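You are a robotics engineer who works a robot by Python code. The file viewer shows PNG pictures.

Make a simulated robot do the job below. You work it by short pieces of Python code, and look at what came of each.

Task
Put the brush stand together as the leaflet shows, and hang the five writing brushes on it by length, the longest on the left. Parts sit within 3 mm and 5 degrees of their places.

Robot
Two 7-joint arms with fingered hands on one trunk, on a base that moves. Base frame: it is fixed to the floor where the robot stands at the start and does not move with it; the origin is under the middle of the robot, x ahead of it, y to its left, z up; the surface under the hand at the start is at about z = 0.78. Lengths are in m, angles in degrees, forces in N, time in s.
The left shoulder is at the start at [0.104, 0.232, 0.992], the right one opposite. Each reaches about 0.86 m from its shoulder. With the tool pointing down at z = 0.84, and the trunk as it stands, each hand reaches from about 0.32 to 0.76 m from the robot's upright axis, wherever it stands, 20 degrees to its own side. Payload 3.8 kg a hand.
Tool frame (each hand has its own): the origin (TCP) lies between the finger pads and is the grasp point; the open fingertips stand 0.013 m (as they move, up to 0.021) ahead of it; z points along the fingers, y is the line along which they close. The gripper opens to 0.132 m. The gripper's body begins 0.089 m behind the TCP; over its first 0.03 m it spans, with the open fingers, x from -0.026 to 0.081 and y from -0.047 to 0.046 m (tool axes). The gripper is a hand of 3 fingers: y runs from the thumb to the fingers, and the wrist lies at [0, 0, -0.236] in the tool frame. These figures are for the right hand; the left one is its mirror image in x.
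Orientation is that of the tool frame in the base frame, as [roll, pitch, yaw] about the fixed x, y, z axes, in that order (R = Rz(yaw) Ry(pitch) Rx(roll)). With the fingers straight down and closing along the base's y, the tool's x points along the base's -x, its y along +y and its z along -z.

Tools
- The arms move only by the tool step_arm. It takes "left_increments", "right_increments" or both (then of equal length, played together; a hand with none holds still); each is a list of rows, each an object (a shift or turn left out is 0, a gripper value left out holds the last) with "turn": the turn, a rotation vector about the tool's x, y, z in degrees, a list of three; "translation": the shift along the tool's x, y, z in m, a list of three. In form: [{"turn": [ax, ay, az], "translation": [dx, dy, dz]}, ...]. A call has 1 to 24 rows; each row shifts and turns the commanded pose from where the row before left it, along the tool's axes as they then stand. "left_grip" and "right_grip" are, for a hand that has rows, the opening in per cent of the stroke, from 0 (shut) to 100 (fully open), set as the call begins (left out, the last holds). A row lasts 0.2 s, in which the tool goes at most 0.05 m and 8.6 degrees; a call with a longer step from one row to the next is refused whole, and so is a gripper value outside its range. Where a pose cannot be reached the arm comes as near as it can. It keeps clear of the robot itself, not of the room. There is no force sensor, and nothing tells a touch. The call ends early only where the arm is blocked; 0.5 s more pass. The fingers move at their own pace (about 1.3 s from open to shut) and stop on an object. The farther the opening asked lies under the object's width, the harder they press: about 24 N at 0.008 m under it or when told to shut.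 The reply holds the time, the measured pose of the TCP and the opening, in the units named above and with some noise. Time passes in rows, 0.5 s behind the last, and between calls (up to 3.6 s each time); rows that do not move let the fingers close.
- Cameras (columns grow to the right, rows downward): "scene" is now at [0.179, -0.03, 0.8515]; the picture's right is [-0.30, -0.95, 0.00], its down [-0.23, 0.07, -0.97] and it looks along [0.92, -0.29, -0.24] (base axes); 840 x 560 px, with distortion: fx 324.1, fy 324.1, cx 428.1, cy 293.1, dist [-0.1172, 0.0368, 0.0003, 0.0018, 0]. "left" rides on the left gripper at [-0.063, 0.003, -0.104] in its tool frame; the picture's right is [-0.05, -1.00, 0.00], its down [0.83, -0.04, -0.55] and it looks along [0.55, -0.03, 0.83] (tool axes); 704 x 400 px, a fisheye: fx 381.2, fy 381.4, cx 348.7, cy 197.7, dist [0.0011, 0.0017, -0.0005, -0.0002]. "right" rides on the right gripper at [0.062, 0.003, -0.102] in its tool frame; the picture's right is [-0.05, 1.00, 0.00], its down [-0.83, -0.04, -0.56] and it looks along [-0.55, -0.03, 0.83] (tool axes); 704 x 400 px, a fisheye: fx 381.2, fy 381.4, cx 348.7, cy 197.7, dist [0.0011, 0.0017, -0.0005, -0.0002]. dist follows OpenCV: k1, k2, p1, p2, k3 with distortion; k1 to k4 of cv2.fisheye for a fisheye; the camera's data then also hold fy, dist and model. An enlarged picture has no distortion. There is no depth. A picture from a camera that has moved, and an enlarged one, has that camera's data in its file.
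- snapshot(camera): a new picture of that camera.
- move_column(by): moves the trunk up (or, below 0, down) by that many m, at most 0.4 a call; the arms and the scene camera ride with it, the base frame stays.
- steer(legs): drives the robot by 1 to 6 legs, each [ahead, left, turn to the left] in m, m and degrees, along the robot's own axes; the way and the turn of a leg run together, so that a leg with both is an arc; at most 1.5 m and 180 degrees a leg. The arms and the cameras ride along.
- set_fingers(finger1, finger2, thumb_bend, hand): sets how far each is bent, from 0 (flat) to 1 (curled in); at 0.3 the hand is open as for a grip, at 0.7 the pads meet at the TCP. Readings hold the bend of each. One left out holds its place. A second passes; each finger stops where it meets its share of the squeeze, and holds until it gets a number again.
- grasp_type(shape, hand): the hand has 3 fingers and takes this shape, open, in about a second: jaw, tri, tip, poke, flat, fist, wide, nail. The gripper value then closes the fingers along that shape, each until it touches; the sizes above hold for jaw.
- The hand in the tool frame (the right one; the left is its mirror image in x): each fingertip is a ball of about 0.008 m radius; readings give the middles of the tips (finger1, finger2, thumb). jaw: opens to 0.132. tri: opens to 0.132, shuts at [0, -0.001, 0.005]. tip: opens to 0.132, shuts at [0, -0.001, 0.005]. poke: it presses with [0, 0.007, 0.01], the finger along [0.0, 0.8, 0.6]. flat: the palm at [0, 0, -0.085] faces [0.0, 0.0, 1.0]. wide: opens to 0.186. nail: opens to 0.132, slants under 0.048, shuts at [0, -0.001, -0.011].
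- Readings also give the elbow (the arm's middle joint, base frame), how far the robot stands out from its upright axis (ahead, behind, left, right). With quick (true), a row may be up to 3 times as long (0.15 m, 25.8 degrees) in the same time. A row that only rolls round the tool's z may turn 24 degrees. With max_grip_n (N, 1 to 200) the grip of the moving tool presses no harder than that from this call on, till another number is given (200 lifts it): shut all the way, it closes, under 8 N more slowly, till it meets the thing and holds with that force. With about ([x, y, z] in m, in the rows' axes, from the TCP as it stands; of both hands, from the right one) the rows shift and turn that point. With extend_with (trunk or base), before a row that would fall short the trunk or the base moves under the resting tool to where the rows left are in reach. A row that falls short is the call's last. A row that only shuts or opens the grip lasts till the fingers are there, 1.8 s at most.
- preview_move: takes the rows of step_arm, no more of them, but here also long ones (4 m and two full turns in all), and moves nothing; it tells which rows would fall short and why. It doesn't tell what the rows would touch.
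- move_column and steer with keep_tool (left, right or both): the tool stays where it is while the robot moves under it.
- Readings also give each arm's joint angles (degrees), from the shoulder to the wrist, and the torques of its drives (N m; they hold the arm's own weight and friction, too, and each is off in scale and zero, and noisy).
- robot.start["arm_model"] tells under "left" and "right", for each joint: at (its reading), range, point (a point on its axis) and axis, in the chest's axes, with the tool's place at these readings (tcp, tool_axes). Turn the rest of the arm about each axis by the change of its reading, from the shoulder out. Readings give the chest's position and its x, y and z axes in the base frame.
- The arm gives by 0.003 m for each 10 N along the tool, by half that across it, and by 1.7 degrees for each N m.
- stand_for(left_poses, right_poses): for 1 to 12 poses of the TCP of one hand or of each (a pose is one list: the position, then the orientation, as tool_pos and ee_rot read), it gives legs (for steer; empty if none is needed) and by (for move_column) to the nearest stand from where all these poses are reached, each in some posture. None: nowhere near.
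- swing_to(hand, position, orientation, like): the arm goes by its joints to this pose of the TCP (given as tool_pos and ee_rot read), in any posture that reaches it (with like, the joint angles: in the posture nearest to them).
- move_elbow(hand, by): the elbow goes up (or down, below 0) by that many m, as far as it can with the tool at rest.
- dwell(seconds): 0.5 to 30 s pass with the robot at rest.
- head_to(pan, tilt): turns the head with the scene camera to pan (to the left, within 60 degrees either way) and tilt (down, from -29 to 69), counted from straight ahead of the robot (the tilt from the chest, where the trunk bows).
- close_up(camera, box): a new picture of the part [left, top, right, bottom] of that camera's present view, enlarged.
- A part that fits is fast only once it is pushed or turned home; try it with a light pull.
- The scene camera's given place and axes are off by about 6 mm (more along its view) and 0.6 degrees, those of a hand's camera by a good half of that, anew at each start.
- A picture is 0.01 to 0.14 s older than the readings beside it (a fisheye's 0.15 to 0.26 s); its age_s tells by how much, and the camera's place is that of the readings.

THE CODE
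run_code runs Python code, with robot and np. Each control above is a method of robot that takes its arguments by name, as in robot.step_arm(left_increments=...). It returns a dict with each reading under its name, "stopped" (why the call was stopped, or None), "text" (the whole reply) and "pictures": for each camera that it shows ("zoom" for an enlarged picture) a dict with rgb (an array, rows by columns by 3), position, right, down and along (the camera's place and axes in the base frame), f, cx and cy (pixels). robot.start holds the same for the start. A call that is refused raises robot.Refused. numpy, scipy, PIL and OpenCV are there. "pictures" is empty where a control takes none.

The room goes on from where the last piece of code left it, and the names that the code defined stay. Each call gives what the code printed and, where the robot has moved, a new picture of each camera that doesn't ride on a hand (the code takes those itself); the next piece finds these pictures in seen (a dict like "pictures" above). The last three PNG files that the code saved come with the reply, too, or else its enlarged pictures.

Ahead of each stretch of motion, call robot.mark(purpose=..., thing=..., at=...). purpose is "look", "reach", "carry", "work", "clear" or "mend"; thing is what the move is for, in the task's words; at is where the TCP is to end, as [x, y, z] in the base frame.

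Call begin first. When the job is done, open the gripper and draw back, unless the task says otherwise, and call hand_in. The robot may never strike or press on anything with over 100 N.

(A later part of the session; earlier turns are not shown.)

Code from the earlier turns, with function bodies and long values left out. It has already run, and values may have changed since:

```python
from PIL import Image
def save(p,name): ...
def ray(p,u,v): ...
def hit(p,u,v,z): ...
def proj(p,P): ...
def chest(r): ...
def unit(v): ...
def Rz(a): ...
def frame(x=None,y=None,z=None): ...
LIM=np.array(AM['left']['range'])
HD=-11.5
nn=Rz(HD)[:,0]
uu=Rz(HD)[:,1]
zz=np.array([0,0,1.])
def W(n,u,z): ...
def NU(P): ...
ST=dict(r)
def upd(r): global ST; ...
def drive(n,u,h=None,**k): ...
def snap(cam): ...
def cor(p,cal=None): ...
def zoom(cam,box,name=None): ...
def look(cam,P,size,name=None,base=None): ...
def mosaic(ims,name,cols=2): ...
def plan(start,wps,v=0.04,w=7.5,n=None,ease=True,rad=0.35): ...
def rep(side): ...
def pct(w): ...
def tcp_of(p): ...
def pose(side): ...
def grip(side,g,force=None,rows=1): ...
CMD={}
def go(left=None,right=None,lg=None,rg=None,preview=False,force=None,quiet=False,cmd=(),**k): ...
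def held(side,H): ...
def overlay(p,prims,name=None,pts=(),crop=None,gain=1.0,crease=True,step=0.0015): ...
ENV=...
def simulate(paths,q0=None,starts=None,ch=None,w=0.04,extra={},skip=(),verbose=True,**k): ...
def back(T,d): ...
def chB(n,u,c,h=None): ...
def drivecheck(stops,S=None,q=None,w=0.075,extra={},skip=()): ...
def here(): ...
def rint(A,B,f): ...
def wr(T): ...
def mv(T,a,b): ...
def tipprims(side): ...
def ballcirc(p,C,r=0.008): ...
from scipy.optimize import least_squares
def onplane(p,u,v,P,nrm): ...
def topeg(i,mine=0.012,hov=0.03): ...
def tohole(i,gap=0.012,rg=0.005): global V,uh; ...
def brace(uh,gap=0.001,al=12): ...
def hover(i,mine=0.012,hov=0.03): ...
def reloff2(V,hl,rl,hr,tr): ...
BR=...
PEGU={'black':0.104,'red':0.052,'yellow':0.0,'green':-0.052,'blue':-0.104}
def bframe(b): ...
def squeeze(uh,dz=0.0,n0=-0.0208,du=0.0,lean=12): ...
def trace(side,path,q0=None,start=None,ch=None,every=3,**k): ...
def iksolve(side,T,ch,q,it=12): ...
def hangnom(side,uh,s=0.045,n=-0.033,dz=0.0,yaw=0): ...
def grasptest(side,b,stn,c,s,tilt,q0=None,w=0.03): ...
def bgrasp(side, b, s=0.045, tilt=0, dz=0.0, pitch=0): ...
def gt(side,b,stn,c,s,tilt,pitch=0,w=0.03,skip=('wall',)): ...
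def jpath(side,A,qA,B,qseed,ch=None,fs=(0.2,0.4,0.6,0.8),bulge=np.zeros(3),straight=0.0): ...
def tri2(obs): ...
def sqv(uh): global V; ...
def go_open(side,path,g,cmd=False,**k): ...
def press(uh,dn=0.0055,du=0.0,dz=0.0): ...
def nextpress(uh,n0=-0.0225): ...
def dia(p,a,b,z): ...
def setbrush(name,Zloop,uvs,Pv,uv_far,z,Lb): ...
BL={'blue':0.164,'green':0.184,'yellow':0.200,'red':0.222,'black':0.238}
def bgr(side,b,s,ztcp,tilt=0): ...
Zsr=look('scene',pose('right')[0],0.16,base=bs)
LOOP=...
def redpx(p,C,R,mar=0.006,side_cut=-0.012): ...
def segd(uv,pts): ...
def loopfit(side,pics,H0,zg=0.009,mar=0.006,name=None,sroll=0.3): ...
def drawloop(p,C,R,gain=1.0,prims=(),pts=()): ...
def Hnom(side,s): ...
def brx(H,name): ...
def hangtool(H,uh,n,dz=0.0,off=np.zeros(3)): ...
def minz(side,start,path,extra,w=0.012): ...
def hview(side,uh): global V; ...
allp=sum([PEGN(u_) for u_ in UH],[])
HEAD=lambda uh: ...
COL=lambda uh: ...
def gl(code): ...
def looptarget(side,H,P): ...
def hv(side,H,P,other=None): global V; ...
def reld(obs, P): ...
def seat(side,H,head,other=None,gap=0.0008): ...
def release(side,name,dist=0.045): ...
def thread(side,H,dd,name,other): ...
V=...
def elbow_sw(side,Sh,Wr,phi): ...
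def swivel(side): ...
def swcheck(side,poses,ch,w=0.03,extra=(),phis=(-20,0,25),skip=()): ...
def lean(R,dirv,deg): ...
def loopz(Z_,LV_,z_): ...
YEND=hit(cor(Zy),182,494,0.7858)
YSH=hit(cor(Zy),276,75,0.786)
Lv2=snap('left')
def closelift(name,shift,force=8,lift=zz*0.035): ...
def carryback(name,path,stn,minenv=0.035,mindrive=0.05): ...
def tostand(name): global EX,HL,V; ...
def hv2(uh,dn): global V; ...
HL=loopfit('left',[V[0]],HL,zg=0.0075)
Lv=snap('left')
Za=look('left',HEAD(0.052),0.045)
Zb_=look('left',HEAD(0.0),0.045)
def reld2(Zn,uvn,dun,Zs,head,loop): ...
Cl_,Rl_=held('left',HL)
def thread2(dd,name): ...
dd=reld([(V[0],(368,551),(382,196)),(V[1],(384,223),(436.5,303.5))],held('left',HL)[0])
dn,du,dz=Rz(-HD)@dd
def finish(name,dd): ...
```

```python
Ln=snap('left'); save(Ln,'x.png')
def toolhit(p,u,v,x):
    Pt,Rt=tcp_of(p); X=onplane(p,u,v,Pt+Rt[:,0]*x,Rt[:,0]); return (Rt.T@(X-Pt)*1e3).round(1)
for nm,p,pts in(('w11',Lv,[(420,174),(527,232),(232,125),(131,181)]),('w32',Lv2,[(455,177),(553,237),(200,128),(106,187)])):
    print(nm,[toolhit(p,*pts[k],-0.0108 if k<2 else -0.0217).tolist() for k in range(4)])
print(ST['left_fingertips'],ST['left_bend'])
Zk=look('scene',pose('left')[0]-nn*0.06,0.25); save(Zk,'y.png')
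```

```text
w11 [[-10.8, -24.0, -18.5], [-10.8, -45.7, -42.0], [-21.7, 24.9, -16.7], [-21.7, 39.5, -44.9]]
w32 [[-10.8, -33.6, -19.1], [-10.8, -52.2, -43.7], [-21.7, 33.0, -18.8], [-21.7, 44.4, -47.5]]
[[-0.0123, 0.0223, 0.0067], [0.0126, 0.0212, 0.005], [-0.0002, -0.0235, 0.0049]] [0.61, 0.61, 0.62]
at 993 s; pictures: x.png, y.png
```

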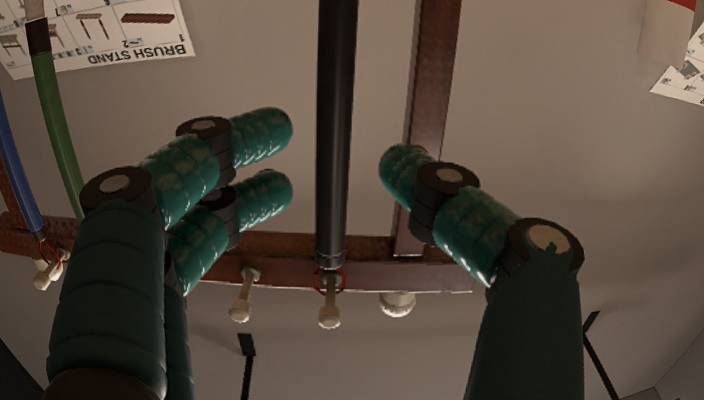

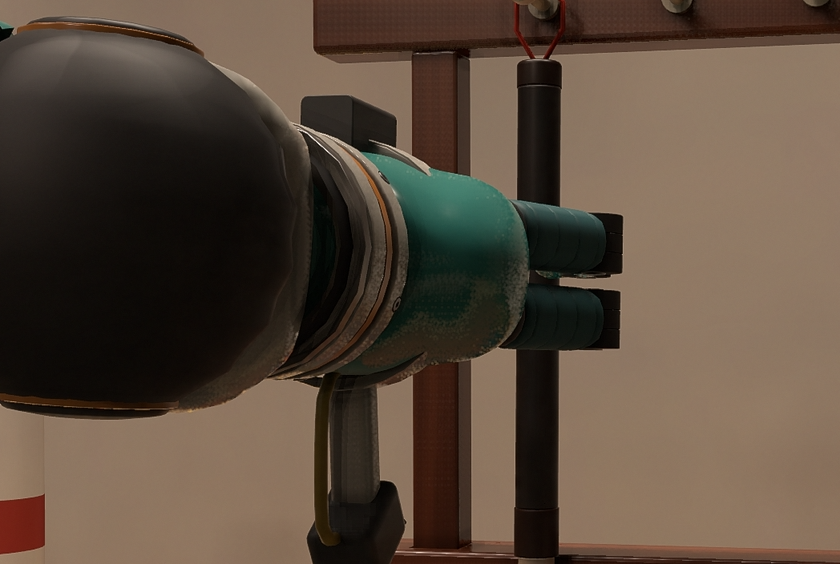

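```python
Pt=W(0.0575,-0.3568,0.8295); Rt=frame(x=Rz(HD)@np.array([-0.996,0.086,0]),z=-zz)
def sidehit(u,v,x): return (Rt.T@(onplane(Zsr,u+5,v-4,Pt+Rt[:,0]*x,Rt[:,0])-Pt)*1e3).round(1).tolist()
print('thumb distal',sidehit(503,233,0.0108),'prox',sidehit(618,134,0.0108),'prox outer',sidehit(675,140,0.0108),'dist outer',sidehit(546,236,0.0108),'base outer',sidehit(648,0,0.004),'nail',sidehit(458,325,0.004))
print('finger distal',sidehit(277,254,0.0217),'prox',sidehit(237,125,0.0217),'ball',sidehit(342,305,0.012),'nail tip',sidehit(338,343,0.016),'nail heel',sidehit(298,322,0.016))
im=overlay(Zsr,[],gain=1.6).crop((100,0,700,400)).resize((1500,1000),Image.LANCZOS); im.save('x.png')
```

```text
thumb distal [10.8, -21.8, -15.5] prox [10.8, -41.6, -40.8] prox outer [10.8, -53.0, -39.9] dist outer [10.8, -30.6, -15.3] base outer [4.0, -47.0, -71.9] nail [4.0, -19.3, 9.9]
finger distal [21.7, 30.0, -10.1] prox [21.7, 42.2, -41.3] ball [12.0, 10.0, 4.4] nail tip [16.0, 11.7, 12.9] nail heel [16.0, 20.8, 8.2]
at 993 s; pictures: x.png
```

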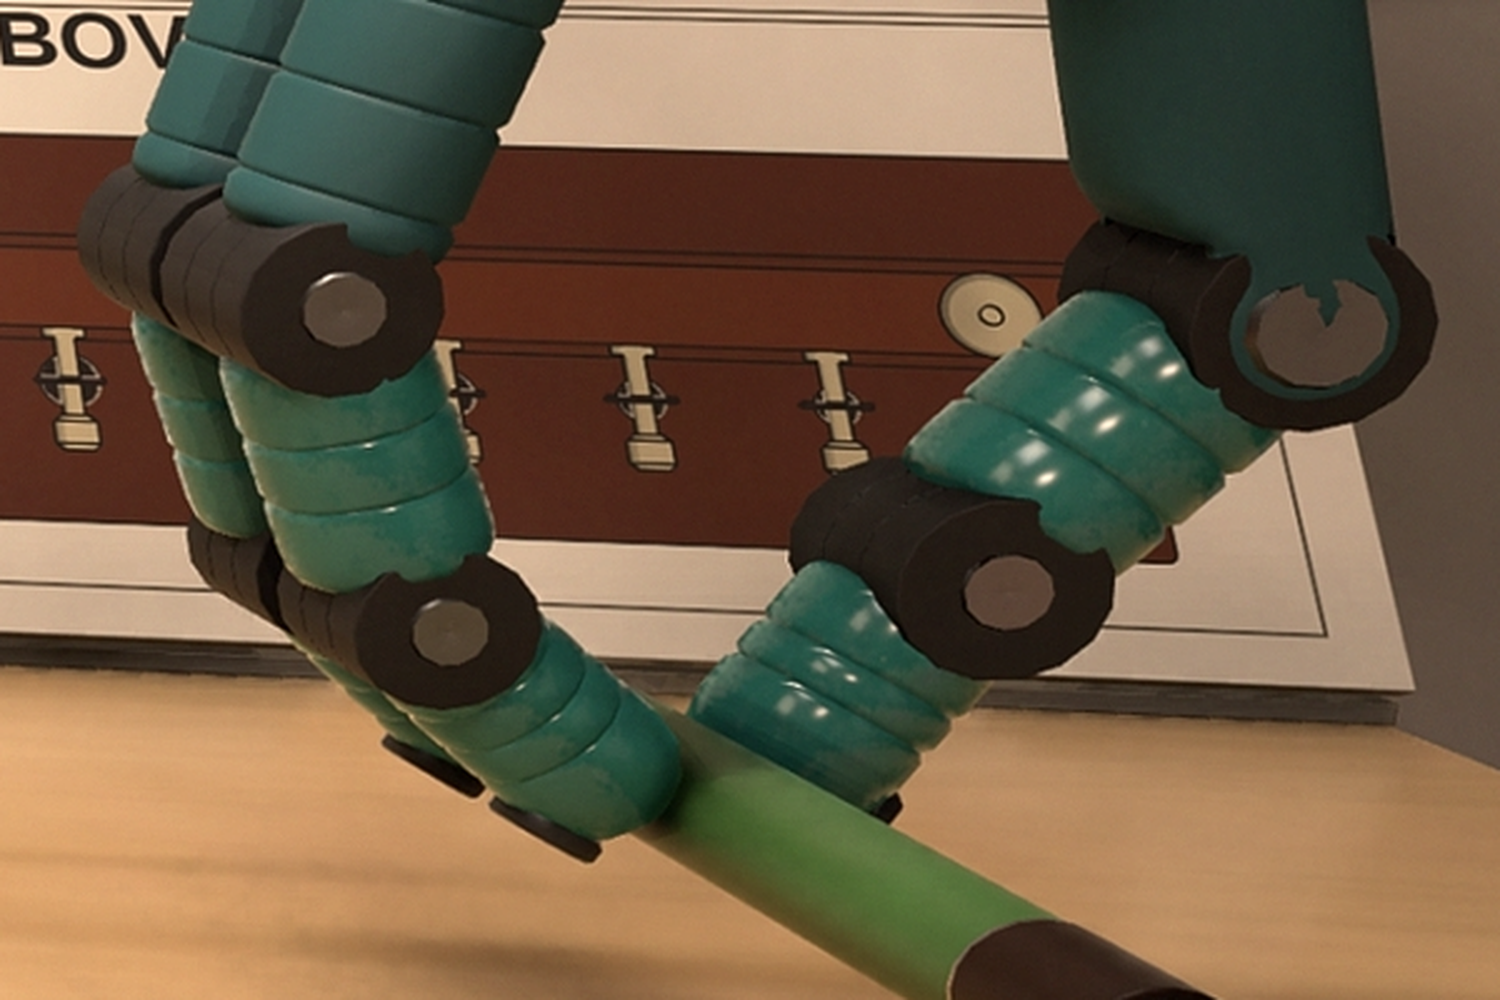

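```python
xy_=unit((YEND-YSH)*[1,1,0]); xy_=unit(xy_*0.5+0.5*unit(Rz(HD)@np.array([-0.05,-1,0])))
BR['yellow']=(YEND-xy_*(0.0285+BL['yellow'])+zz*0.001,YEND-xy_*0.0285+zz*0.0005); print([NU(p) for p in BR['yellow']])
def ygrasp(s=0.08,tilt=24,h=0.0072,e=0.0):
    P,Rb=bframe('yellow'); G=bgrasp('left','yellow',s,tilt); Cc=P-Rb[:,0]*s
    return (Cc-G[1][:,2]*(h+0.0047)+G[1][:,1]*e,G[1])
Gy=ygrasp(); print(NU(Gy[0]),(Rz(-HD)@Gy[1]).round(2))
Lc=CMD['left']
for st,P_ in [((-0.335,0.33,-50),(0.29,0.25,0.98)),((-0.335,0.33,-45),(0.29,0.26,0.98)),((-0.345,0.30,-45),(0.28,0.24,0.98))]:
    BY=(st[0],st[1],HD+st[2]); ch=chB(BY[0],BY[1],0.1,BY[2])
    Tr=(W(*P_),lean(bgrasp('left','yellow')[1],unit(nn*0.95-uu*0.3),24))
    qr_,e,_=iksolve('left',Tr,ch,[100,110,-60,120,100,-80,-100],4); print(st,qr_.round(),round(e,4))
    path=[(back(Gy,0.12)[0]+uu*0.03,rint(Tr[1],Gy[1],0.8)),back(Gy,0.05),Gy]
    swcheck('left',plan(Tr,path,v=0.02),ch,0.012,phis=(-15,0,20),skip=('wall',))
    q,e,_=iksolve('left',Gy,ch,qr_,4); print(q.round(),round(e,4))
    drivecheck([BY],S={'left':mv(Tr,BY,here()),'right':pose('right')},q={'left':qr_,'right':ST['right_joint angles']},w=0.02)
```

```text
[array([0.4327, 0.2419, 0.7868]), array([0.4223, 0.0422, 0.7863])]
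[0.4216 0.1223 0.7974] [[-0.05 -0.91  0.41]
 [-1.    0.05 -0.02]
 [-0.   -0.41 -0.91]]
(-0.335, 0.33, -50) [ 97. 107. -63. 120.  87. -84. -93.] 0.0001
{-15: (0.005, 'upper', 'roll', 14), 0: (0.032, 'upper', 'roll', 14), 20: (0.079, 'upper', 'roll', 14)}
[  89.   69.  -73.   72.   69.  -72. -104.] 0.0
drive [[0.222, 0.549, -49.83]] (np.float64(0.108), 'left:thtip', 'roll', 1, 19)
(-0.335, 0.33, -45) [ 98. 100. -62. 117.  85. -86. -94.] 0.0001
{-15: (0.011, 'upper', 'roll', 15), 0: (0.035, 'upper', 'roll', 15), 20: (0.077, 'upper', 'roll', 15)}
[  92.   60.  -72.   65.   67.  -73. -107.] 0.0
drive [[0.244, 0.535, -44.83]] (np.float64(0.096), 'left:plate', 'tbeam', 1, 16)
(-0.345, 0.3, -45) [ 98. 102. -62. 118.  86. -85. -95.] 0.0001
{-15: (0.012, 'upper', 'roll', 13), 0: (0.037, 'upper', 'roll', 14), 20: (0.084, 'upper', 'roll', 14)}
[  90.   65.  -72.   69.   68.  -72. -108.] 0.0
drive [[0.247, 0.503, -44.83]] (np.float64(0.086), 'left:plate', 'tbeam', 1, 17)
at 993 s; pictures: none, as the robot has not moved
```

```python
import inspect
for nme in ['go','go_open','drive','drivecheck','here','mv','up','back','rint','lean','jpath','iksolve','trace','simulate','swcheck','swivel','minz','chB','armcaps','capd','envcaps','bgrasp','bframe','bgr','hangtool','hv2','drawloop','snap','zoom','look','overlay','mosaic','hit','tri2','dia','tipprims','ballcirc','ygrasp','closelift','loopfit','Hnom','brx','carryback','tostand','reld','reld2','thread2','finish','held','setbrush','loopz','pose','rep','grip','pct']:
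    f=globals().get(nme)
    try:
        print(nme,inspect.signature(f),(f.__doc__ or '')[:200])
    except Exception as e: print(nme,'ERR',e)
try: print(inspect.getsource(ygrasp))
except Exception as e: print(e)
print(BR); print(BL); print(here())
```

```text
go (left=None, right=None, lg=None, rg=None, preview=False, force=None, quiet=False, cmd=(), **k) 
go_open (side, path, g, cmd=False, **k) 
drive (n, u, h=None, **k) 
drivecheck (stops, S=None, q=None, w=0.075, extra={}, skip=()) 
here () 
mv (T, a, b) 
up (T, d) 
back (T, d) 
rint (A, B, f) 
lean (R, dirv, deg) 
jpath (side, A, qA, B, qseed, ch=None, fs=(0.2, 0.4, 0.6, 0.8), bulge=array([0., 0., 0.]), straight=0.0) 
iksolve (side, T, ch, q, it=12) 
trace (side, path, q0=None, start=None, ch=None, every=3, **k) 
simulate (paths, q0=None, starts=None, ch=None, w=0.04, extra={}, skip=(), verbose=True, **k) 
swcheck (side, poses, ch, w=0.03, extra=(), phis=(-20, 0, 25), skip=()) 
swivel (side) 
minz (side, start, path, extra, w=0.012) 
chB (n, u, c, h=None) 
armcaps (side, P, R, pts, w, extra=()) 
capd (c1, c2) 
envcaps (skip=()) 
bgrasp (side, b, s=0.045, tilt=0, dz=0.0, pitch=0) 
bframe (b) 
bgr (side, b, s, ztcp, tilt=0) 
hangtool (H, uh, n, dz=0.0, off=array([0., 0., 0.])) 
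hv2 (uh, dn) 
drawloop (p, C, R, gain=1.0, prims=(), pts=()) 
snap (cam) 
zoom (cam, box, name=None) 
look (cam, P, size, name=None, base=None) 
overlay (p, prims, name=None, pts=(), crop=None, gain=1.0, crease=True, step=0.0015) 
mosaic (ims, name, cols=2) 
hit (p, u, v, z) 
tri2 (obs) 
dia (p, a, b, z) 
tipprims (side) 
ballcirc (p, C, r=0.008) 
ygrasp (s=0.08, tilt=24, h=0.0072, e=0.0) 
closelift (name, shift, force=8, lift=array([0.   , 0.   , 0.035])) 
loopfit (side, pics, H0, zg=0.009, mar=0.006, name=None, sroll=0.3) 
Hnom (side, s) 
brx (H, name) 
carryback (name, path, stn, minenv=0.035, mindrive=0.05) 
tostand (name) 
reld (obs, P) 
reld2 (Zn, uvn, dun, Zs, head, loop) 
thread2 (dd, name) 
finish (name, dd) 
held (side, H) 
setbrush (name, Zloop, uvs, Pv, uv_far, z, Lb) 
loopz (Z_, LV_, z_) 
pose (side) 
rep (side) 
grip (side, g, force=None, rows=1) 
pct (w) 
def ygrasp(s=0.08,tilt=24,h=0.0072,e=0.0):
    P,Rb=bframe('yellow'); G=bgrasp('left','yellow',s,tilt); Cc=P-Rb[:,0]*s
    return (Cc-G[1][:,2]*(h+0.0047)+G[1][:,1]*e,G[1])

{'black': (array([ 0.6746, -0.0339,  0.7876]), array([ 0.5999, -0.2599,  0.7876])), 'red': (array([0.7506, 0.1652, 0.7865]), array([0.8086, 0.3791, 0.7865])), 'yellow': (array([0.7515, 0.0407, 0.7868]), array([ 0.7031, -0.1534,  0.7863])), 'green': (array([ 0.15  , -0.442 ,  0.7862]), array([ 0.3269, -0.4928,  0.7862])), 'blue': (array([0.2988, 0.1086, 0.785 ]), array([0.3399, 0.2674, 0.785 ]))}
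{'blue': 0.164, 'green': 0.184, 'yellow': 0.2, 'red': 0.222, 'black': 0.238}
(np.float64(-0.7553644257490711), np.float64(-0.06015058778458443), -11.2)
at 993 s; pictures: none, as the robot has not moved
```

```python
print(ENV.keys()); print([ (k,NU(v[0]).round(3),NU(v[1]).round(3),v[2]) for k,v in ENV.items() if 'roll' in k or 'disc' in k or 'wall' in k or 'beam' in k or 'hold' in k])
print(swivel('left'),ST['left_joint angles'],chest(ST)[0])
Gy=ygrasp(0.08,25,0.0075)
Gv=bgr('left','yellow',0.08,0.795,4); Gv=(Gv[0]-nn*0.04,Gv[1])
for stn in [(-0.345,0.30,HD-45),(-0.38,0.29,HD-45),(-0.38,0.25,HD-45),(-0.39,0.22,HD-42),(-0.40,0.26,HD-45)]:
    ch=chB(stn[0],stn[1],0.1,stn[2]); print(stn)
    for T in (Gy,Gv):
        q,e,pts=iksolve('left',T,ch,[95,110,-58,120,100,-80,-105],10); print('  ',q.round(),round(e,4),np.linalg.norm(pts[1]-wr(T)).round(3),NU(pts[3]).round(3))
    swcheck('left',[Gy,back(Gy,0.05),Gv],ch,w=0.02,phis=(-30,-15,0,20),skip=('wall',))
```

```text
dict_keys(['postL', 'postR', 'roll', 'leaf0', 'leaf1', 'leaf2', 'leaf3', 'leaf4', 'leaf5', 'leaf6', 'leaf7', 'leaf8', 'leaf9', 'leaf10', 'leaf11', 'leaf12', 'leaf13', 'tiles', 'tiles2', 'base0', 'base1', 'base2', 'base3', 'disc2_0', 'disc2_1', 'disc2_2', 'disc2_3', 'disc2_4', 'disc2_5', 'disc2_6', 'disc2_7', 'disc2_8', 'disc2_9', 'disc2_10', 'disc2_11', 'disc2', 'disc1_0', 'disc1_1', 'disc1_2', 'disc1_3', 'disc1_4', 'disc1_5', 'disc1_6', 'disc1_7', 'disc1_8', 'disc1_9', 'disc1_10', 'disc1_11', 'disc1', 'leafB0', 'leafB1', 'leafB2', 'leafB3', 'leafB4', 'leafB5', 'leafB6', 'leafB7', 'holder', 'pegs', 'pegs2', 'rail', 'tbeam', 'capL', 'capR', 'wall', 'leafBe', 'peg-104', 'peg-52', 'peg0', 'peg52', 'peg104', 'hung_green', 'hung_blue', 'hung_black'])
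[('roll', array([0.189, 0.485, 0.795]), array([0.189, 0.485, 0.945]), 0.037), ('disc2_0', array([0.371, 0.464, 0.799]), array([0.362, 0.481, 0.799]), 0.004), ('disc2_1', array([0.362, 0.481, 0.799]), array([0.347, 0.491, 0.799]), 0.004), ('disc2_2', array([0.347, 0.491, 0.799]), array([0.328, 0.492, 0.799]), 0.004), ('disc2_3', array([0.328, 0.492, 0.799]), array([0.312, 0.484, 0.799]), 0.004), ('disc2_4', array([0.312, 0.484, 0.799]), array([0.301, 0.469, 0.799]), 0.004), ('disc2_5', array([0.301, 0.469, 0.799]), array([0.3  , 0.45 , 0.799]), 0.004), ('disc2_6', array([0.3  , 0.45 , 0.799]), array([0.308, 0.433, 0.799]), 0.004), ('disc2_7', array([0.308, 0.433, 0.799]), array([0.324, 0.423, 0.799]), 0.004), ('disc2_8', array([0.324, 0.423, 0.799]), array([0.342, 0.422, 0.799]), 0.004), ('disc2_9', array([0.342, 0.422, 0.799]), array([0.359, 0.43 , 0.799]), 0.004), ('disc2_10', array([0.359, 0.43 , 0.799]), array([0.369, 0.445, 0.799]), 0.004), ('disc2_11', array([0.369, 0.445, 0.799]), array([0.371, 0.464, 0.799]), 0.004), ('disc2', array([0.335, 0.457, 0.78 ]), array([0.335, 0.457, 0.818]), 0.012), ('disc1_0', array([0.186, 0.297, 0.799]), array([0.178, 0.314, 0.799]), 0.004), ('disc1_1', array([0.178, 0.314, 0.799]), array([0.162, 0.324, 0.799]), 0.004), ('disc1_2', array([0.162, 0.324, 0.799]), array([0.143, 0.325, 0.799]), 0.004), ('disc1_3', array([0.143, 0.325, 0.799]), array([0.127, 0.317, 0.799]), 0.004), ('disc1_4', array([0.127, 0.317, 0.799]), array([0.116, 0.302, 0.799]), 0.004), ('disc1_5', array([0.116, 0.302, 0.799]), array([0.115, 0.283, 0.799]), 0.004), ('disc1_6', array([0.115, 0.283, 0.799]), array([0.123, 0.267, 0.799]), 0.004), ('disc1_7', array([0.123, 0.267, 0.799]), array([0.139, 0.256, 0.799]), 0.004), ('disc1_8', array([0.139, 0.256, 0.799]), array([0.157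, 0.255, 0.799]), 0.004), ('disc1_9', array([0.157, 0.255, 0.799]), array([0.174, 0.263, 0.799]), 0.004), ('disc1_10', array([0.174, 0.263, 0.799]), array([0.184, 0.278, 0.799]), 0.004), ('disc1_11', array([0.184, 0.278, 0.799]), array([0.186, 0.297, 0.799]), 0.004), ('disc1', array([0.15, 0.29, 0.78]), array([0.15 , 0.29 , 0.818]), 0.012), ('holder', array([0.29 , 0.668, 0.781]), array([0.47 , 0.664, 0.781]), 0.022), ('tbeam', array([-0.   ,  0.187,  1.105]), array([ 0.   , -0.187,  1.105]), 0.017), ('wall', array([299.788, -19.964,   1.   ]), array([300.027, -15.971,   1.   ]), 300.0)]
(np.float64(-1.0), np.float64(0.003)) [88.0, 64.6, -66.8, 119.1, -10.6, -73.2, 3.3] [-0.4329 -0.0351  1.0747]
(-0.345, 0.3, np.float64(-56.030302582477596))
   [  89.   65.  -71.   70.   66.  -72. -107.] 0.0001 0.542 [0.192 0.393 1.059]
   [  92.   59.  -69.   52.   87.  -82. -125.] 0.0001 0.583 [0.188 0.358 1.061]
{-30: (0.002, 'upper', 'roll', 1), -15: (0.01, 'upper', 'roll', 0), 0: (0.035, 'upper', 'roll', 0), 20: (0.083, 'upper', 'roll', 0)}
(-0.38, 0.29, np.float64(-56.030302582477596))
   [  89.   63.  -70.   60.   68.  -69. -115.] 0.0 0.567 [0.156 0.372 1.056]
   [  94.   54.  -70.   36.   87.  -82. -136.] 0.0001 0.609 [0.145 0.319 1.058]
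{-30: (0.026, 'upper', 'roll', 1), -15: (0.032, 'upper', 'roll', 1), 0: (0.053, 'upper', 'roll', 0), 20: (0.091, 'upper', 'tbeam', 2)}
(-0.38, 0.25, np.float64(-56.030302582477596))
   [  87.   70.  -70.   68.   69.  -68. -114.] 0.0001 0.548 [0.159 0.372 1.064]
   [  91.   63.  -70.   48.   89.  -81. -133.] 0.0001 0.591 [0.156 0.329 1.063]
{-30: (0.026, 'upper', 'roll', 1), -15: (0.03, 'upper', 'roll', 1), 0: (0.051, 'upper', 'roll', 0), 20: (0.081, 'upper', 'tbeam', 2)}
(-0.39, 0.22, np.float64(-53.030302582477596))
   [  87.   68.  -70.   65.   70.  -67. -118.] 0.0001 0.555 [0.142 0.361 1.062]
   [  92.   60.  -70.   43.   89.  -81. -138.] 0.0 0.598 [0.14  0.311 1.061]
{-30: (0.041, 'upper', 'roll', 1), -15: (0.044, 'upper', 'roll', 1), 0: (0.064, 'upper', 'roll', 0), 20: (0.062, 'upper', 'tbeam', 2)}
(-0.4, 0.26, np.float64(-56.030302582477596))
   [  88.   66.  -70.   59.   70.  -67. -120.] 0.0 0.57 [0.138 0.358 1.059]
   [  94.   55.  -70.   31.   88.  -82. -141.] 0.0 0.613 [0.127 0.295 1.058]
{-30: (0.043, 'upper', 'roll', 1), -15: (0.047, 'upper', 'roll', 1), 0: (0.067, 'upper', 'roll', 0), 20: (0.064, 'upper', 'tbeam', 2)}
at 993 s; pictures: none, as the robot has not moved
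```

```python
print(LIM.tolist())
Lc=CMD['left']; q0=ST['left_joint angles']
for stn in [(-0.385,0.24,HD-44),(-0.38,0.27,HD-46),(-0.375,0.25,HD-48)]:
  for Tr in [(W(0.28,0.24,0.98),lean(bgrasp('left','yellow')[1],unit(nn*0.95-uu*0.3),24)),(W(0.27,0.21,0.98),lean(bgrasp('left','yellow')[1],unit(nn*0.95-uu*0.3),24)),(W(0.24,0.22,0.98),lean(bgrasp('left','yellow')[1],unit(nn*0.95-uu*0.3),24))]:
    print('==',stn,NU(Tr[0]).round(3))
    Lr=mv(Tr,stn,here()); a=(Lc[0]-nn*0.03+uu*0.03,Lc[1])
    pl=[a]+jpath('left',a,q0,Lr,[95,110,-58,120,100,-80,-105],straight=0.8)
    s=simulate({'left':pl},w=0.024,skip=('hung_black','peg104'))
    drivecheck([stn],S={'left':Lr,'right':pose('right')},q=s['q'],w={'left':0.024,'right':0.075})
    ch=chB(stn[0],stn[1],0.1,stn[2])
    s2=simulate({'left':[back(Gy,0.09),back(Gy,0.04)]},q0=s['q'],starts={'left':Tr,'right':mv(pose('right'),here(),stn)},ch=ch,w=0.02,skip=('wall',))
```

```text
[[-66.0, 170.0], [-23.0, 147.0], [-147.0, 147.0], [2.0, 144.0], [-164.0, 164.0], [-115.0, 115.0], [-172.0, 172.0]]
== (-0.385, 0.24, np.float64(-55.030302582477596)) [0.28 0.24 0.98]
left from [ 85.  72. -66. 127. -11. -74.   5.] to [  95.  114.  -58.  117.   90.  -78. -107.] 0.0001
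n 16 ikerr 0.0 env (np.float64(0.074), 'left', 'thtip', 'postL', 0) self (np.float64(0.346), 'upper', 'upper', 13) margin {'left': (15, 4)} {'left': ([106.0, 113.0, -69.0, 117.0, 89.0, -79.0, -107.0], [-0.63, 0.48, 1.18])}
drive [[0.236, 0.428, -43.83]] (np.float64(0.11), 'left:plate', 'tbeam', 1, 18)
n 8 ikerr 0.0001 env (np.float64(0.093), 'left', 'upper', 'roll', 7) self (np.float64(0.347), 'upper', 'upper', 3) margin {'left': (33, 4)} {'left': ([95.0, 74.0, -79.0, 74.0, 74.0, -68.0, -112.0], [0.15, 0.38, 1.1])}
== (-0.385, 0.24, np.float64(-55.030302582477596)) [0.27 0.21 0.98]
left from [ 85.  72. -66. 127. -11. -74.   5.] to [  96.  108.  -57.  117.   88.  -82. -102.] 0.0001
n 16 ikerr 0.0 env (np.float64(0.074), 'left', 'thtip', 'postL', 0) self (np.float64(0.346), 'upper', 'upper', 12) margin {'left': (16, 4)} {'left': ([107.0, 108.0, -68.0, 117.0, 88.0, -82.0, -102.0], [-0.61, 0.48, 1.17])}
drive [[0.236, 0.428, -43.83]] (np.float64(0.08), 'left:plate', 'tbeam', 1, 18)
n 7 ikerr 0.0001 env (np.float64(0.093), 'left', 'upper', 'roll', 6) self (np.float64(0.347), 'upper', 'upper', 3) margin {'left': (33, 4)} {'left': ([95.0, 74.0, -79.0, 74.0, 74.0, -68.0, -112.0], [0.15, 0.38, 1.1])}
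== (-0.385, 0.24, np.float64(-55.030302582477596)) [0.24 0.22 0.98]
left from [ 85.  72. -66. 127. -11. -74.   5.] to [ 96. 112. -56. 124.  90. -82. -99.] 0.0
n 16 ikerr 0.0 env (np.float64(0.074), 'left', 'thtip', 'postL', 0) self (np.float64(0.346), 'upper', 'upper', 12) margin {'left': (14, 4)} {'left': ([107.0, 112.0, -67.0, 124.0, 89.0, -82.0, -99.0], [-0.62, 0.48, 1.18])}
drive [[0.236, 0.428, -43.83]] (np.float64(0.071), 'left:plate', 'tbeam', 1, 19)
n 8 ikerr 0.0001 env (np.float64(0.092), 'left', 'upper', 'roll', 7) self (np.float64(0.347), 'upper', 'upper', 3) margin {'left': (26, 4)} {'left': ([94.0, 74.0, -79.0, 74.0, 74.0, -69.0, -112.0], [0.15, 0.38, 1.1])}
== (-0.38, 0.27, np.float64(-57.030302582477596)) [0.28 0.24 0.98]
left from [ 85.  72. -66. 127. -11. -74.   5.] to [  95.  112.  -57.  117.   89.  -80. -103.] 0.0001
n 16 ikerr 0.0 env (np.float64(0.074), 'left', 'thtip', 'postL', 0) self (np.float64(0.346), 'upper', 'upper', 13) margin {'left': (15, 4)} {'left': ([106.0, 112.0, -69.0, 117.0, 88.0, -81.0, -103.0], [-0.62, 0.48, 1.17])}
drive [[0.222, 0.463, -45.83]] (np.float64(0.109), 'left:plate', 'tbeam', 1, 18)
n 8 ikerr 0.0001 env (np.float64(0.087), 'left', 'upper', 'roll', 7) self (np.float64(0.347), 'upper', 'upper', 3) margin {'left': (32, 4)} {'left': ([95.0, 73.0, -79.0, 73.0, 74.0, -70.0, -110.0], [0.16, 0.39, 1.1])}
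== (-0.38, 0.27, np.float64(-57.030302582477596)) [0.27 0.21 0.98]
left from [ 85.  72. -66. 127. -11. -74.   5.] to [ 97. 106. -56. 117.  87. -84. -99.] 0.0001
n 16 ikerr 0.0 env (np.float64(0.074), 'left', 'thtip', 'postL', 0) self (np.float64(0.346), 'upper', 'upper', 12) margin {'left': (16, 4)} {'left': ([108.0, 107.0, -68.0, 117.0, 87.0, -84.0, -99.0], [-0.6, 0.48, 1.17])}
drive [[0.222, 0.463, -45.83]] (np.float64(0.079), 'left:plate', 'tbeam', 1, 17)
n 7 ikerr 0.0001 env (np.float64(0.087), 'left', 'upper', 'roll', 6) self (np.float64(0.347), 'upper', 'upper', 3) margin {'left': (33, 4)} {'left': ([95.0, 73.0, -79.0, 73.0, 74.0, -70.0, -110.0], [0.16, 0.39, 1.1])}
== (-0.38, 0.27, np.float64(-57.030302582477596)) [0.24 0.22 0.98]
left from [ 85.  72. -66. 127. -11. -74.   5.] to [ 97. 110. -55. 124.  89. -84. -95.] 0.0001
n 15 ikerr 0.0 env (np.float64(0.075), 'left', 'thtip', 'postL', 0) self (np.float64(0.346), 'upper', 'upper', 11) margin {'left': (14, 4)} {'left': ([108.0, 110.0, -67.0, 124.0, 88.0, -84.0, -95.0], [-0.61, 0.48, 1.17])}
drive [[0.222, 0.463, -45.83]] (np.float64(0.07), 'left:plate', 'tbeam', 1, 19)
n 8 ikerr 0.0001 env (np.float64(0.086), 'left', 'upper', 'roll', 7) self (np.float64(0.347), 'upper', 'upper', 3) margin {'left': (26, 4)} {'left': ([95.0, 73.0, -78.0, 73.0, 73.0, -70.0, -110.0], [0.16, 0.39, 1.1])}
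== (-0.375, 0.25, np.float64(-59.030302582477596)) [0.28 0.24 0.98]
left from [ 85.  72. -66. 127. -11. -74.   5.] to [  93.  121.  -59.  120.   92.  -76. -106.] 0.0
n 16 ikerr 0.0 env (np.float64(0.074), 'left', 'thtip', 'postL', 0) self (np.float64(0.346), 'upper', 'upper', 15) margin {'left': (13, 4)} {'left': ([104.0, 120.0, -68.0, 121.0, 91.0, -78.0, -105.0], [-0.67, 0.48, 1.18])}
drive [[0.227, 0.451, -47.83]] (np.float64(0.103), 'left:thtip', 'roll', 1, 19)
n 8 ikerr 0.0001 env (np.float64(0.092), 'left', 'upper', 'roll', 7) self (np.float64(0.347), 'upper', 'upper', 0) margin {'left': (29, 4)} {'left': ([92.0, 80.0, -79.0, 80.0, 74.0, -69.0, -108.0], [0.17, 0.39, 1.11])}
== (-0.375, 0.25, np.float64(-59.030302582477596)) [0.27 0.21 0.98]
left from [ 85.  72. -66. 127. -11. -74.   5.] to [  95.  115.  -57.  121.   90.  -80. -100.] 0.0001
n 16 ikerr 0.0 env (np.float64(0.074), 'left', 'thtip', 'postL', 0) self (np.float64(0.346), 'upper', 'upper', 13) margin {'left': (14, 4)} {'left': ([106.0, 115.0, -68.0, 121.0, 89.0, -81.0, -100.0], [-0.64, 0.48, 1.18])}
drive [[0.227, 0.451, -47.83]] (np.float64(0.09), 'left:plate', 'tbeam', 1, 19)
n 7 ikerr 0.0001 env (np.float64(0.092), 'left', 'upper', 'roll', 6) self (np.float64(0.347), 'upper', 'upper', 1) margin {'left': (29, 4)} {'left': ([93.0, 80.0, -79.0, 80.0, 74.0, -69.0, -108.0], [0.17, 0.39, 1.11])}
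== (-0.375, 0.25, np.float64(-59.030302582477596)) [0.24 0.22 0.98]
left from [ 85.  72. -66. 127. -11. -74.   5.] to [ 95. 119. -57. 127.  92. -80. -97.] 0.0001
n 15 ikerr 0.0 env (np.float64(0.075), 'left', 'thtip', 'postL', 0) self (np.float64(0.346), 'upper', 'upper', 12) margin {'left': (11, 4)} {'left': ([106.0, 118.0, -66.0, 128.0, 90.0, -81.0, -97.0], [-0.66, 0.48, 1.18])}
drive [[0.227, 0.451, -47.83]] (np.float64(0.079), 'left:plate', 'tbeam', 1, 20)
n 8 ikerr 0.0001 env (np.float64(0.091), 'left', 'upper', 'roll', 7) self (np.float64(0.347), 'upper', 'upper', 1) margin {'left': (22, 4)} {'left': ([92.0, 80.0, -78.0, 80.0, 74.0, -69.0, -108.0], [0.17, 0.39, 1.11])}
at 993 s; pictures: none, as the robot has not moved
```

```python
stn=(-0.385,0.24,HD-44); Tr=(W(0.28,0.24,0.98),lean(bgrasp('left','yellow')[1],unit(nn*0.95-uu*0.3),24))
robot.mark(purpose='reach',thing='yellow brush',at=Gy[0].tolist())
Lc=CMD['left']; Lr=mv(Tr,stn,here()); a=(Lc[0]-nn*0.03+uu*0.03,Lc[1])
pl=[a]+jpath('left',a,ST['left_joint angles'],Lr,[95,110,-58,120,100,-80,-105],straight=0.8)
e=go(left=pl,lg=pct(0.018),v=0.035,w=6.5)
legs,wst=drivecheck([stn],w={'left':0.024,'right':0.075})
if e<0.007 and wst[0]>0.06:
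    drive(*stn); upd(robot.head_to(pan=32.0,tilt=8.0)); rep('left'); print(swivel('left'))
    Pl=snap('left'); save(Pl,'l.png')
```

```text
left from [ 85.  72. -66. 127. -11. -74.   5.] to [  95.  114.  -58.  117.   90.  -78. -107.] 0.0001
left tcp nuz [-0.2761  0.3986  0.9804] z [ 0.365  0.181 -0.913] x [ 0.635 -0.766  0.101] w 0.0173 q [101.2, 113.5, -65.1, 117.1, 89.5, -78.0, -106.9] elb [-0.632  0.482  1.181]
   err mm [-0.5 -1.8  0.4] deg [-0.04 -0.09 -0.07] tq [5.99, 4.16, 6.09, -2.08, -0.31, 0.08, -0.03] t 997.1
drive [[0.236, 0.428, -43.83]] (np.float64(0.108), 'left:plate', 'tbeam', 1, 18)
base [-0.3821  0.242 ] -55.3
left tcp nuz [0.2809 0.2373 0.9811] z [ 0.388 -0.125 -0.913] x [-0.077 -0.992  0.103] w 0.0173 q [101.1, 113.5, -65.1, 117.1, 89.5, -78.1, -106.8] elb [0.084 0.543 1.181]
(np.float64(8.0), np.float64(0.003))
at 1003 s; pictures: scene, l.png
```

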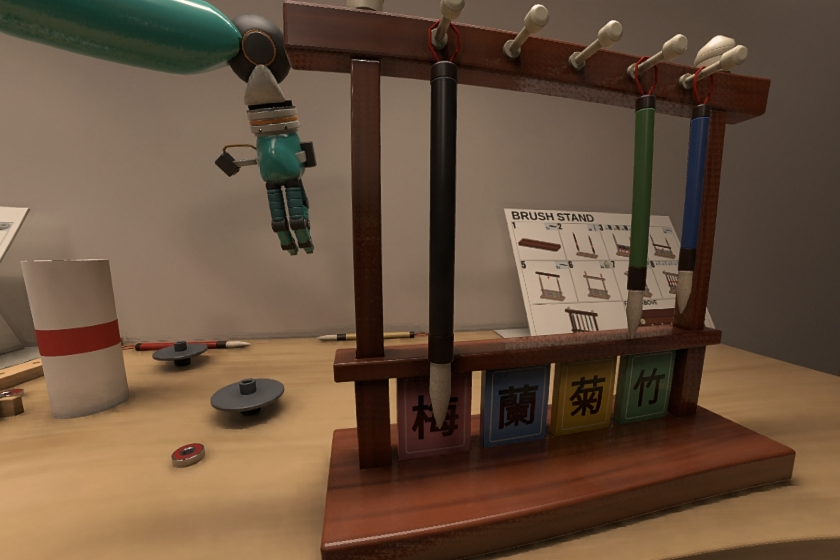

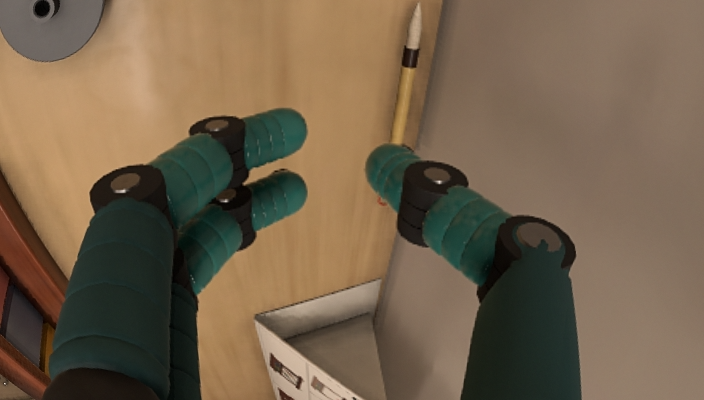

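```python
print('tip',NU(hit(cor(Pl),419,2,0.786)).round(4),'wall',NU(hit(cor(Pl),441,10,0.779)).round(4),NU(hit(cor(Pl),421,125,0.779)).round(4),NU(hit(cor(Pl),385,270,0.779)).round(4))
Gy=ygrasp(0.08,25,0.0075)
pl=[back(Gy,0.10),back(Gy,0.045)]
s=simulate({'left':pl},w=0.018,skip=('wall',)); print(simulate({'left':pl},w=0.018,verbose=False)['env'])
if s['env'][0]>0.04:
    go(left=pl,v=0.03)
    Pl2=snap('left'); save(Pl2,'l.png'); print(swivel('left'))
```

```text
tip [0.4364 0.2438 0.786 ] wall [0.4664 0.2345 0.779 ] [0.4608 0.1087 0.779 ] [ 0.4402 -0.1271  0.779 ]
n 8 ikerr 0.0 env (np.float64(0.078), 'left', 'upper', 'roll', 7) self (np.float64(0.347), 'upper', 'upper', 0) margin {'left': (29, 4)} {'left': ([95.0, 79.0, -72.0, 81.0, 71.0, -72.0, -109.0], [0.17, 0.39, 1.09])}
(np.float64(0.017), 'left', 'thc', 'wall', 7)
left tcp nuz [0.4008 0.1233 0.8387] z [ 0.424 -0.02  -0.906] x [-0.051 -0.999 -0.002] w 0.0173 q [94.5, 78.7, -71.5, 80.6, 70.6, -72.3, -109.4] elb [0.166 0.389 1.094]
   err mm [-1.6  0.2  0.3] deg [-0.04 -0.1   0.04] tq [12.88, 8.0, 6.29, -0.25, -0.39, 0.17, 0.03] t 1004.9
(np.float64(8.0), np.float64(0.005))
at 1005 s; pictures: scene, l.png
```

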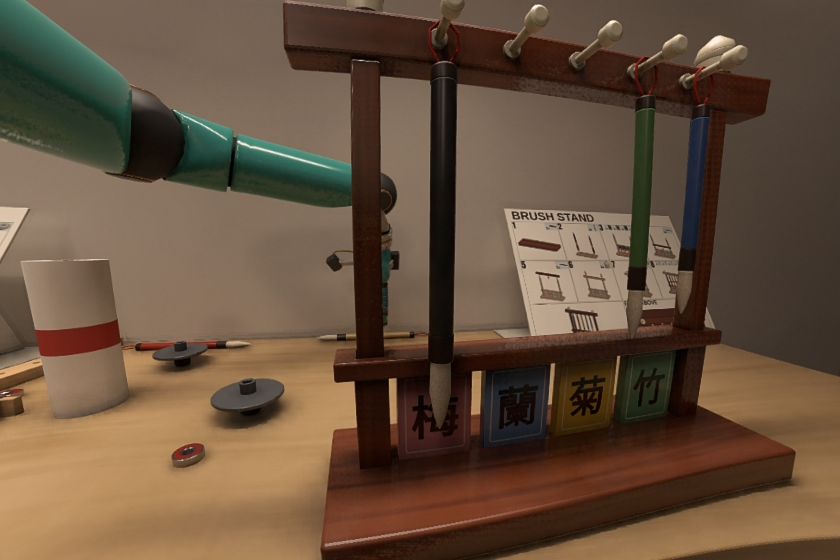

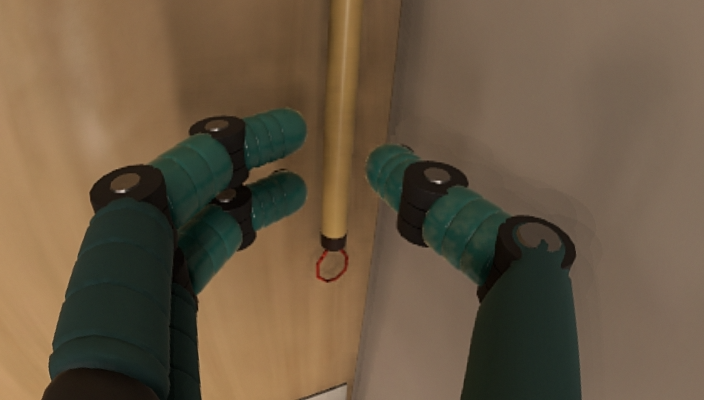

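```python
Zl=zoom('left',[300,225,380,295]); Ze=zoom('left',[310,0,430,110])
mosaic([overlay(Zl,[],gain=1.3),overlay(Ze,[],gain=1.3)],'m.png',2); print(Zl['rgb'].shape,Ze['rgb'].shape)
print([NU(hit(cor(Pl2),*p,0.779)).round(4) for p in [(402,3),(392,110),(374,250),(358,370)]])
print([NU(hit(cor(Pl2),*p,0.7857)).round(4) for p in [(346,3),(341,110),(334,235),(333,249)]])
```

```text
(704, 704, 3) (704, 704, 3)
[array([0.4624, 0.1672, 0.779 ]), array([0.4601, 0.1124, 0.779 ]), array([0.4543, 0.0186, 0.779 ]), array([ 0.4471, -0.1308,  0.779 ])]
[array([0.4307, 0.1683, 0.7857]), array([0.4285, 0.1198, 0.7857]), array([0.424 , 0.0474, 0.7857]), array([0.4232, 0.0371, 0.7857])]
at 1005 s; pictures: m.png
```

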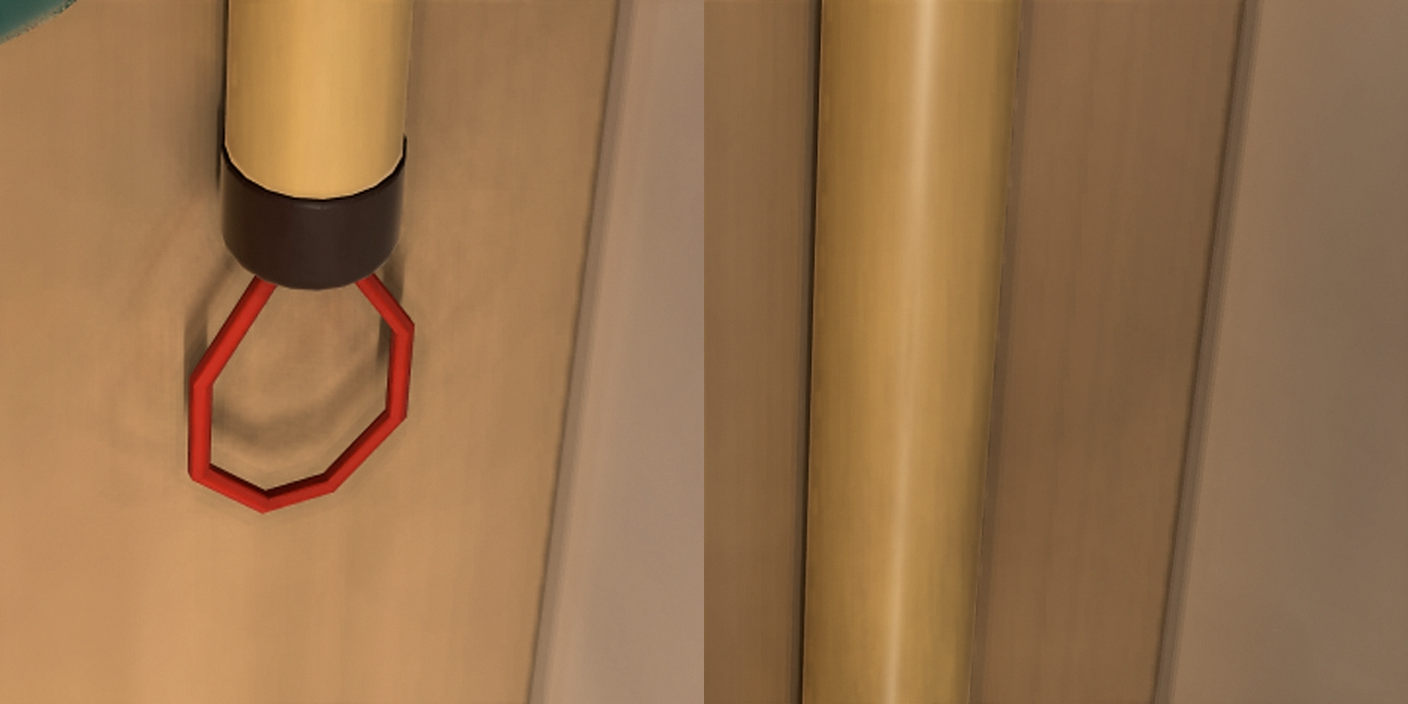

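```python
LV=[(201,383),(198,472),(265,502),(331,483),(398,415),(404,326)]
for z_ in (0.7857,0.787): loopz(Zl,LV,z_)
# shaft edges in Ze (subtract 704)
for a,b in [((821-704,10),(1021-704,10)),((804-704,690),(971-704,690))]:
    q=cor(Ze); ra,rb=unit(ray(q,*a)),unit(ray(q,*b)); m=unit(ra+rb)
    X=q['position']+m*(0.7857-q['position'][2])/m[2]; print('centre',NU(X).round(4),'dia',dia(Ze,a,b,0.7857)[0].round(4))
print('edge',[NU(hit(cor(Ze),*p,0.779)).round(4) for p in [(1243-704,10),(1156-704,690)]],[NU(hit(cor(Zl),*p,0.779)).round(4) for p in [(615,10),(529,690)]])
print(ST['left_fingertips'],NU(cor(Ze)['position']))
```

```text
[[-16.43, -9.3], [-6.17, -9.46], [-0.07, -3.15], [0.07, 3.15], [-5.9, 9.33], [-16.4, 9.3]] [0.4221 0.0112 0.7857] width 18.69 z for 17.95 0.7915
[[-16.29, -9.21], [-6.12, -9.37], [-0.07, -3.12], [0.07, 3.12], [-5.85, 9.24], [-16.25, 9.21]] [0.4216 0.0128 0.787 ] width 18.52 z for 17.95 0.7915
centre [0.4313 0.1705 0.7857] dia 0.0142
centre [0.4285 0.1206 0.7857] dia 0.0141
edge [array([0.4626, 0.1691, 0.779 ]), array([0.4593, 0.1132, 0.779 ])] [array([0.4552, 0.0491, 0.779 ]), array([ 0.4501, -0.0377,  0.779 ])]
[[-0.0116, 0.0174, 0.0051], [0.012, 0.0173, 0.0056], [-0.0002, -0.0181, 0.0037]] [0.3619 0.1845 0.9339]
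at 1005 s; pictures: none, as the robot has not moved
```

```python
print(LOOP.round(4)*1e3)
Zs=zoom('scene',[345,290,450,360]); 
im=overlay(Zs,[ballcirc(Zs,c) for c in tipprims('left')],gain=2.0,pts=[W(0.4221,0.0112,0.7857),W(0.4235,0.040,0.7857),W(0.4285,0.1206,0.7857)]); im.save('m.png'); print(Zs['rgb'].shape)
```

```text
[[-19.5   0.    0. ]
 [ -6.    9.    0. ]
 [  4.1   9.    0. ]
 [ 10.    3.1   0. ]
 [ 10.   -3.1   0. ]
 [  4.1  -9.    0. ]
 [ -6.   -9.    0. ]
 [-19.5   0.    0. ]]
(564, 840, 3)
at 1005 s; pictures: m.png
```

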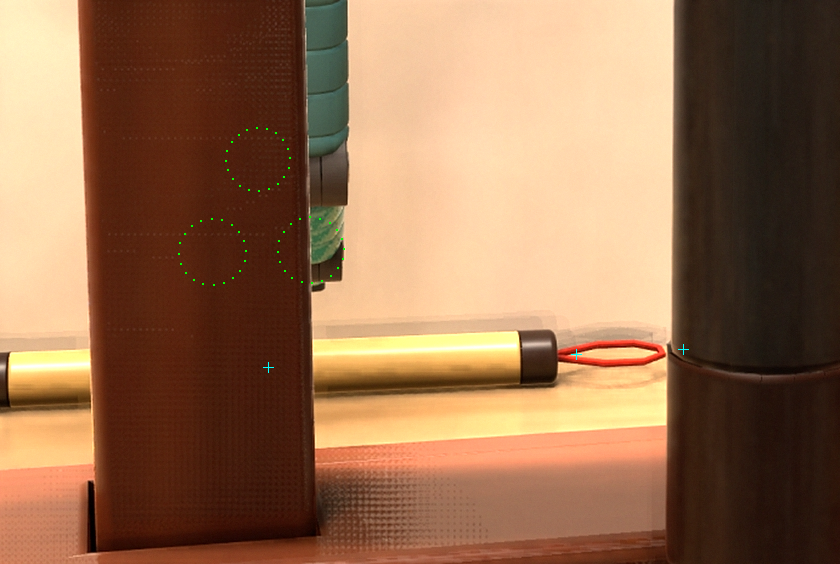

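```python
Zs=zoom('scene',[372,305,432,345]); 
Zf=zoom('left',[255,95,415,235])
im=overlay(Zs,[ballcirc(Zs,c) for c in tipprims('left')],gain=2.0)
im2=overlay(Zf,[ballcirc(Zf,c) for c in tipprims('left')],gain=1.6)
mosaic([im,im2],'m.png',2); print(Zs['rgb'].shape,Zs['f'],Zf['f'],NU(cor(Zs)['position']))
```

```text
(564, 840, 3) 4503.9 1609.5 [-0.2278  0.1565  0.9704]
at 1005 s; pictures: m.png
```

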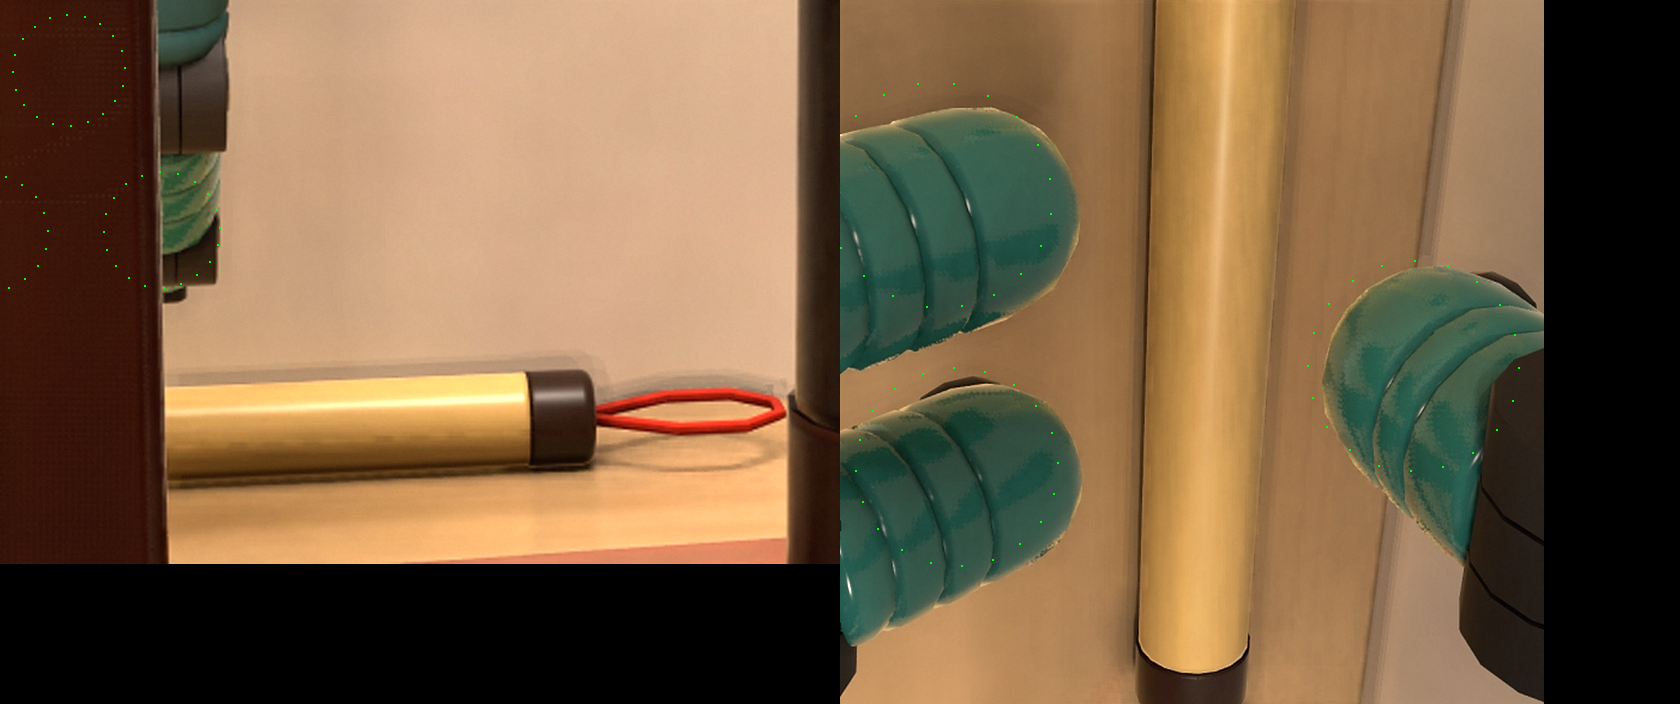

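```python
X,res=tri2([(Zl,298,492.5),(Zs,779,408)]); print('loop end',NU(X).round(4),res)
def hitn(p,u,v,n):
    q=cor(p); d=ray(q,u,v); return q['position']+d*(n-NU(q['position'])[0])/(d@nn)
print('scene axis',NU(hitn(Zs,520,419,0.4235)).round(4),NU(hitn(Zs,175,433,0.4270)).round(4),'nail',NU(hitn(Zs,172,301,NU(tipprims('left')[1])[0])).round(4),[NU(p).round(4) for p in tipprims('left')])
# thumb joints in tool frame from the hand camera (disc face at x=-0.009)
P,R=pose('left'); q=cor(Pl2)
def hitx(u,v,x):
    o=R.T@(q['position']-P); d=R.T@ray(q,u,v); return o+d*(x-o[0])/d[0]
for nm,uv in [('dip',(437,175)),('pip',(535,236)),('pip outer',(575,252)),('dip outer',(467,180))]: print(nm,(hitx(*uv,-0.009)*1e3).round(1))
for nm,uv in [('f dip',(216,124)),('f pip',(126,183)),('f dip outer',(191,128))]: print(nm,(hitx(*uv,-0.021)*1e3).round(1))
```

```text
loop end [0.4206 0.0162 0.7875] [[-8.5, -20.3], [7.3, -9.9]]
scene axis [0.4235 0.0565 0.7858] [0.427  0.1078 0.7858] nail [0.3869 0.1109 0.816 ] [array([0.3878, 0.1356, 0.8267]), array([0.3869, 0.112 , 0.8262]), array([0.4187, 0.1226, 0.843 ])]
dip [ -9.  -29.6 -15.4]
pip [ -9.  -49.  -41.2]
pip outer [ -9.  -57.8 -47. ]
dip outer [ -9.  -37.9 -17.2]
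f dip [-21.   30.  -14.5]
f pip [-21.   41.1 -44.7]
f dip outer [-21.   36.2 -17.2]
at 1005 s; pictures: none, as the robot has not moved
```

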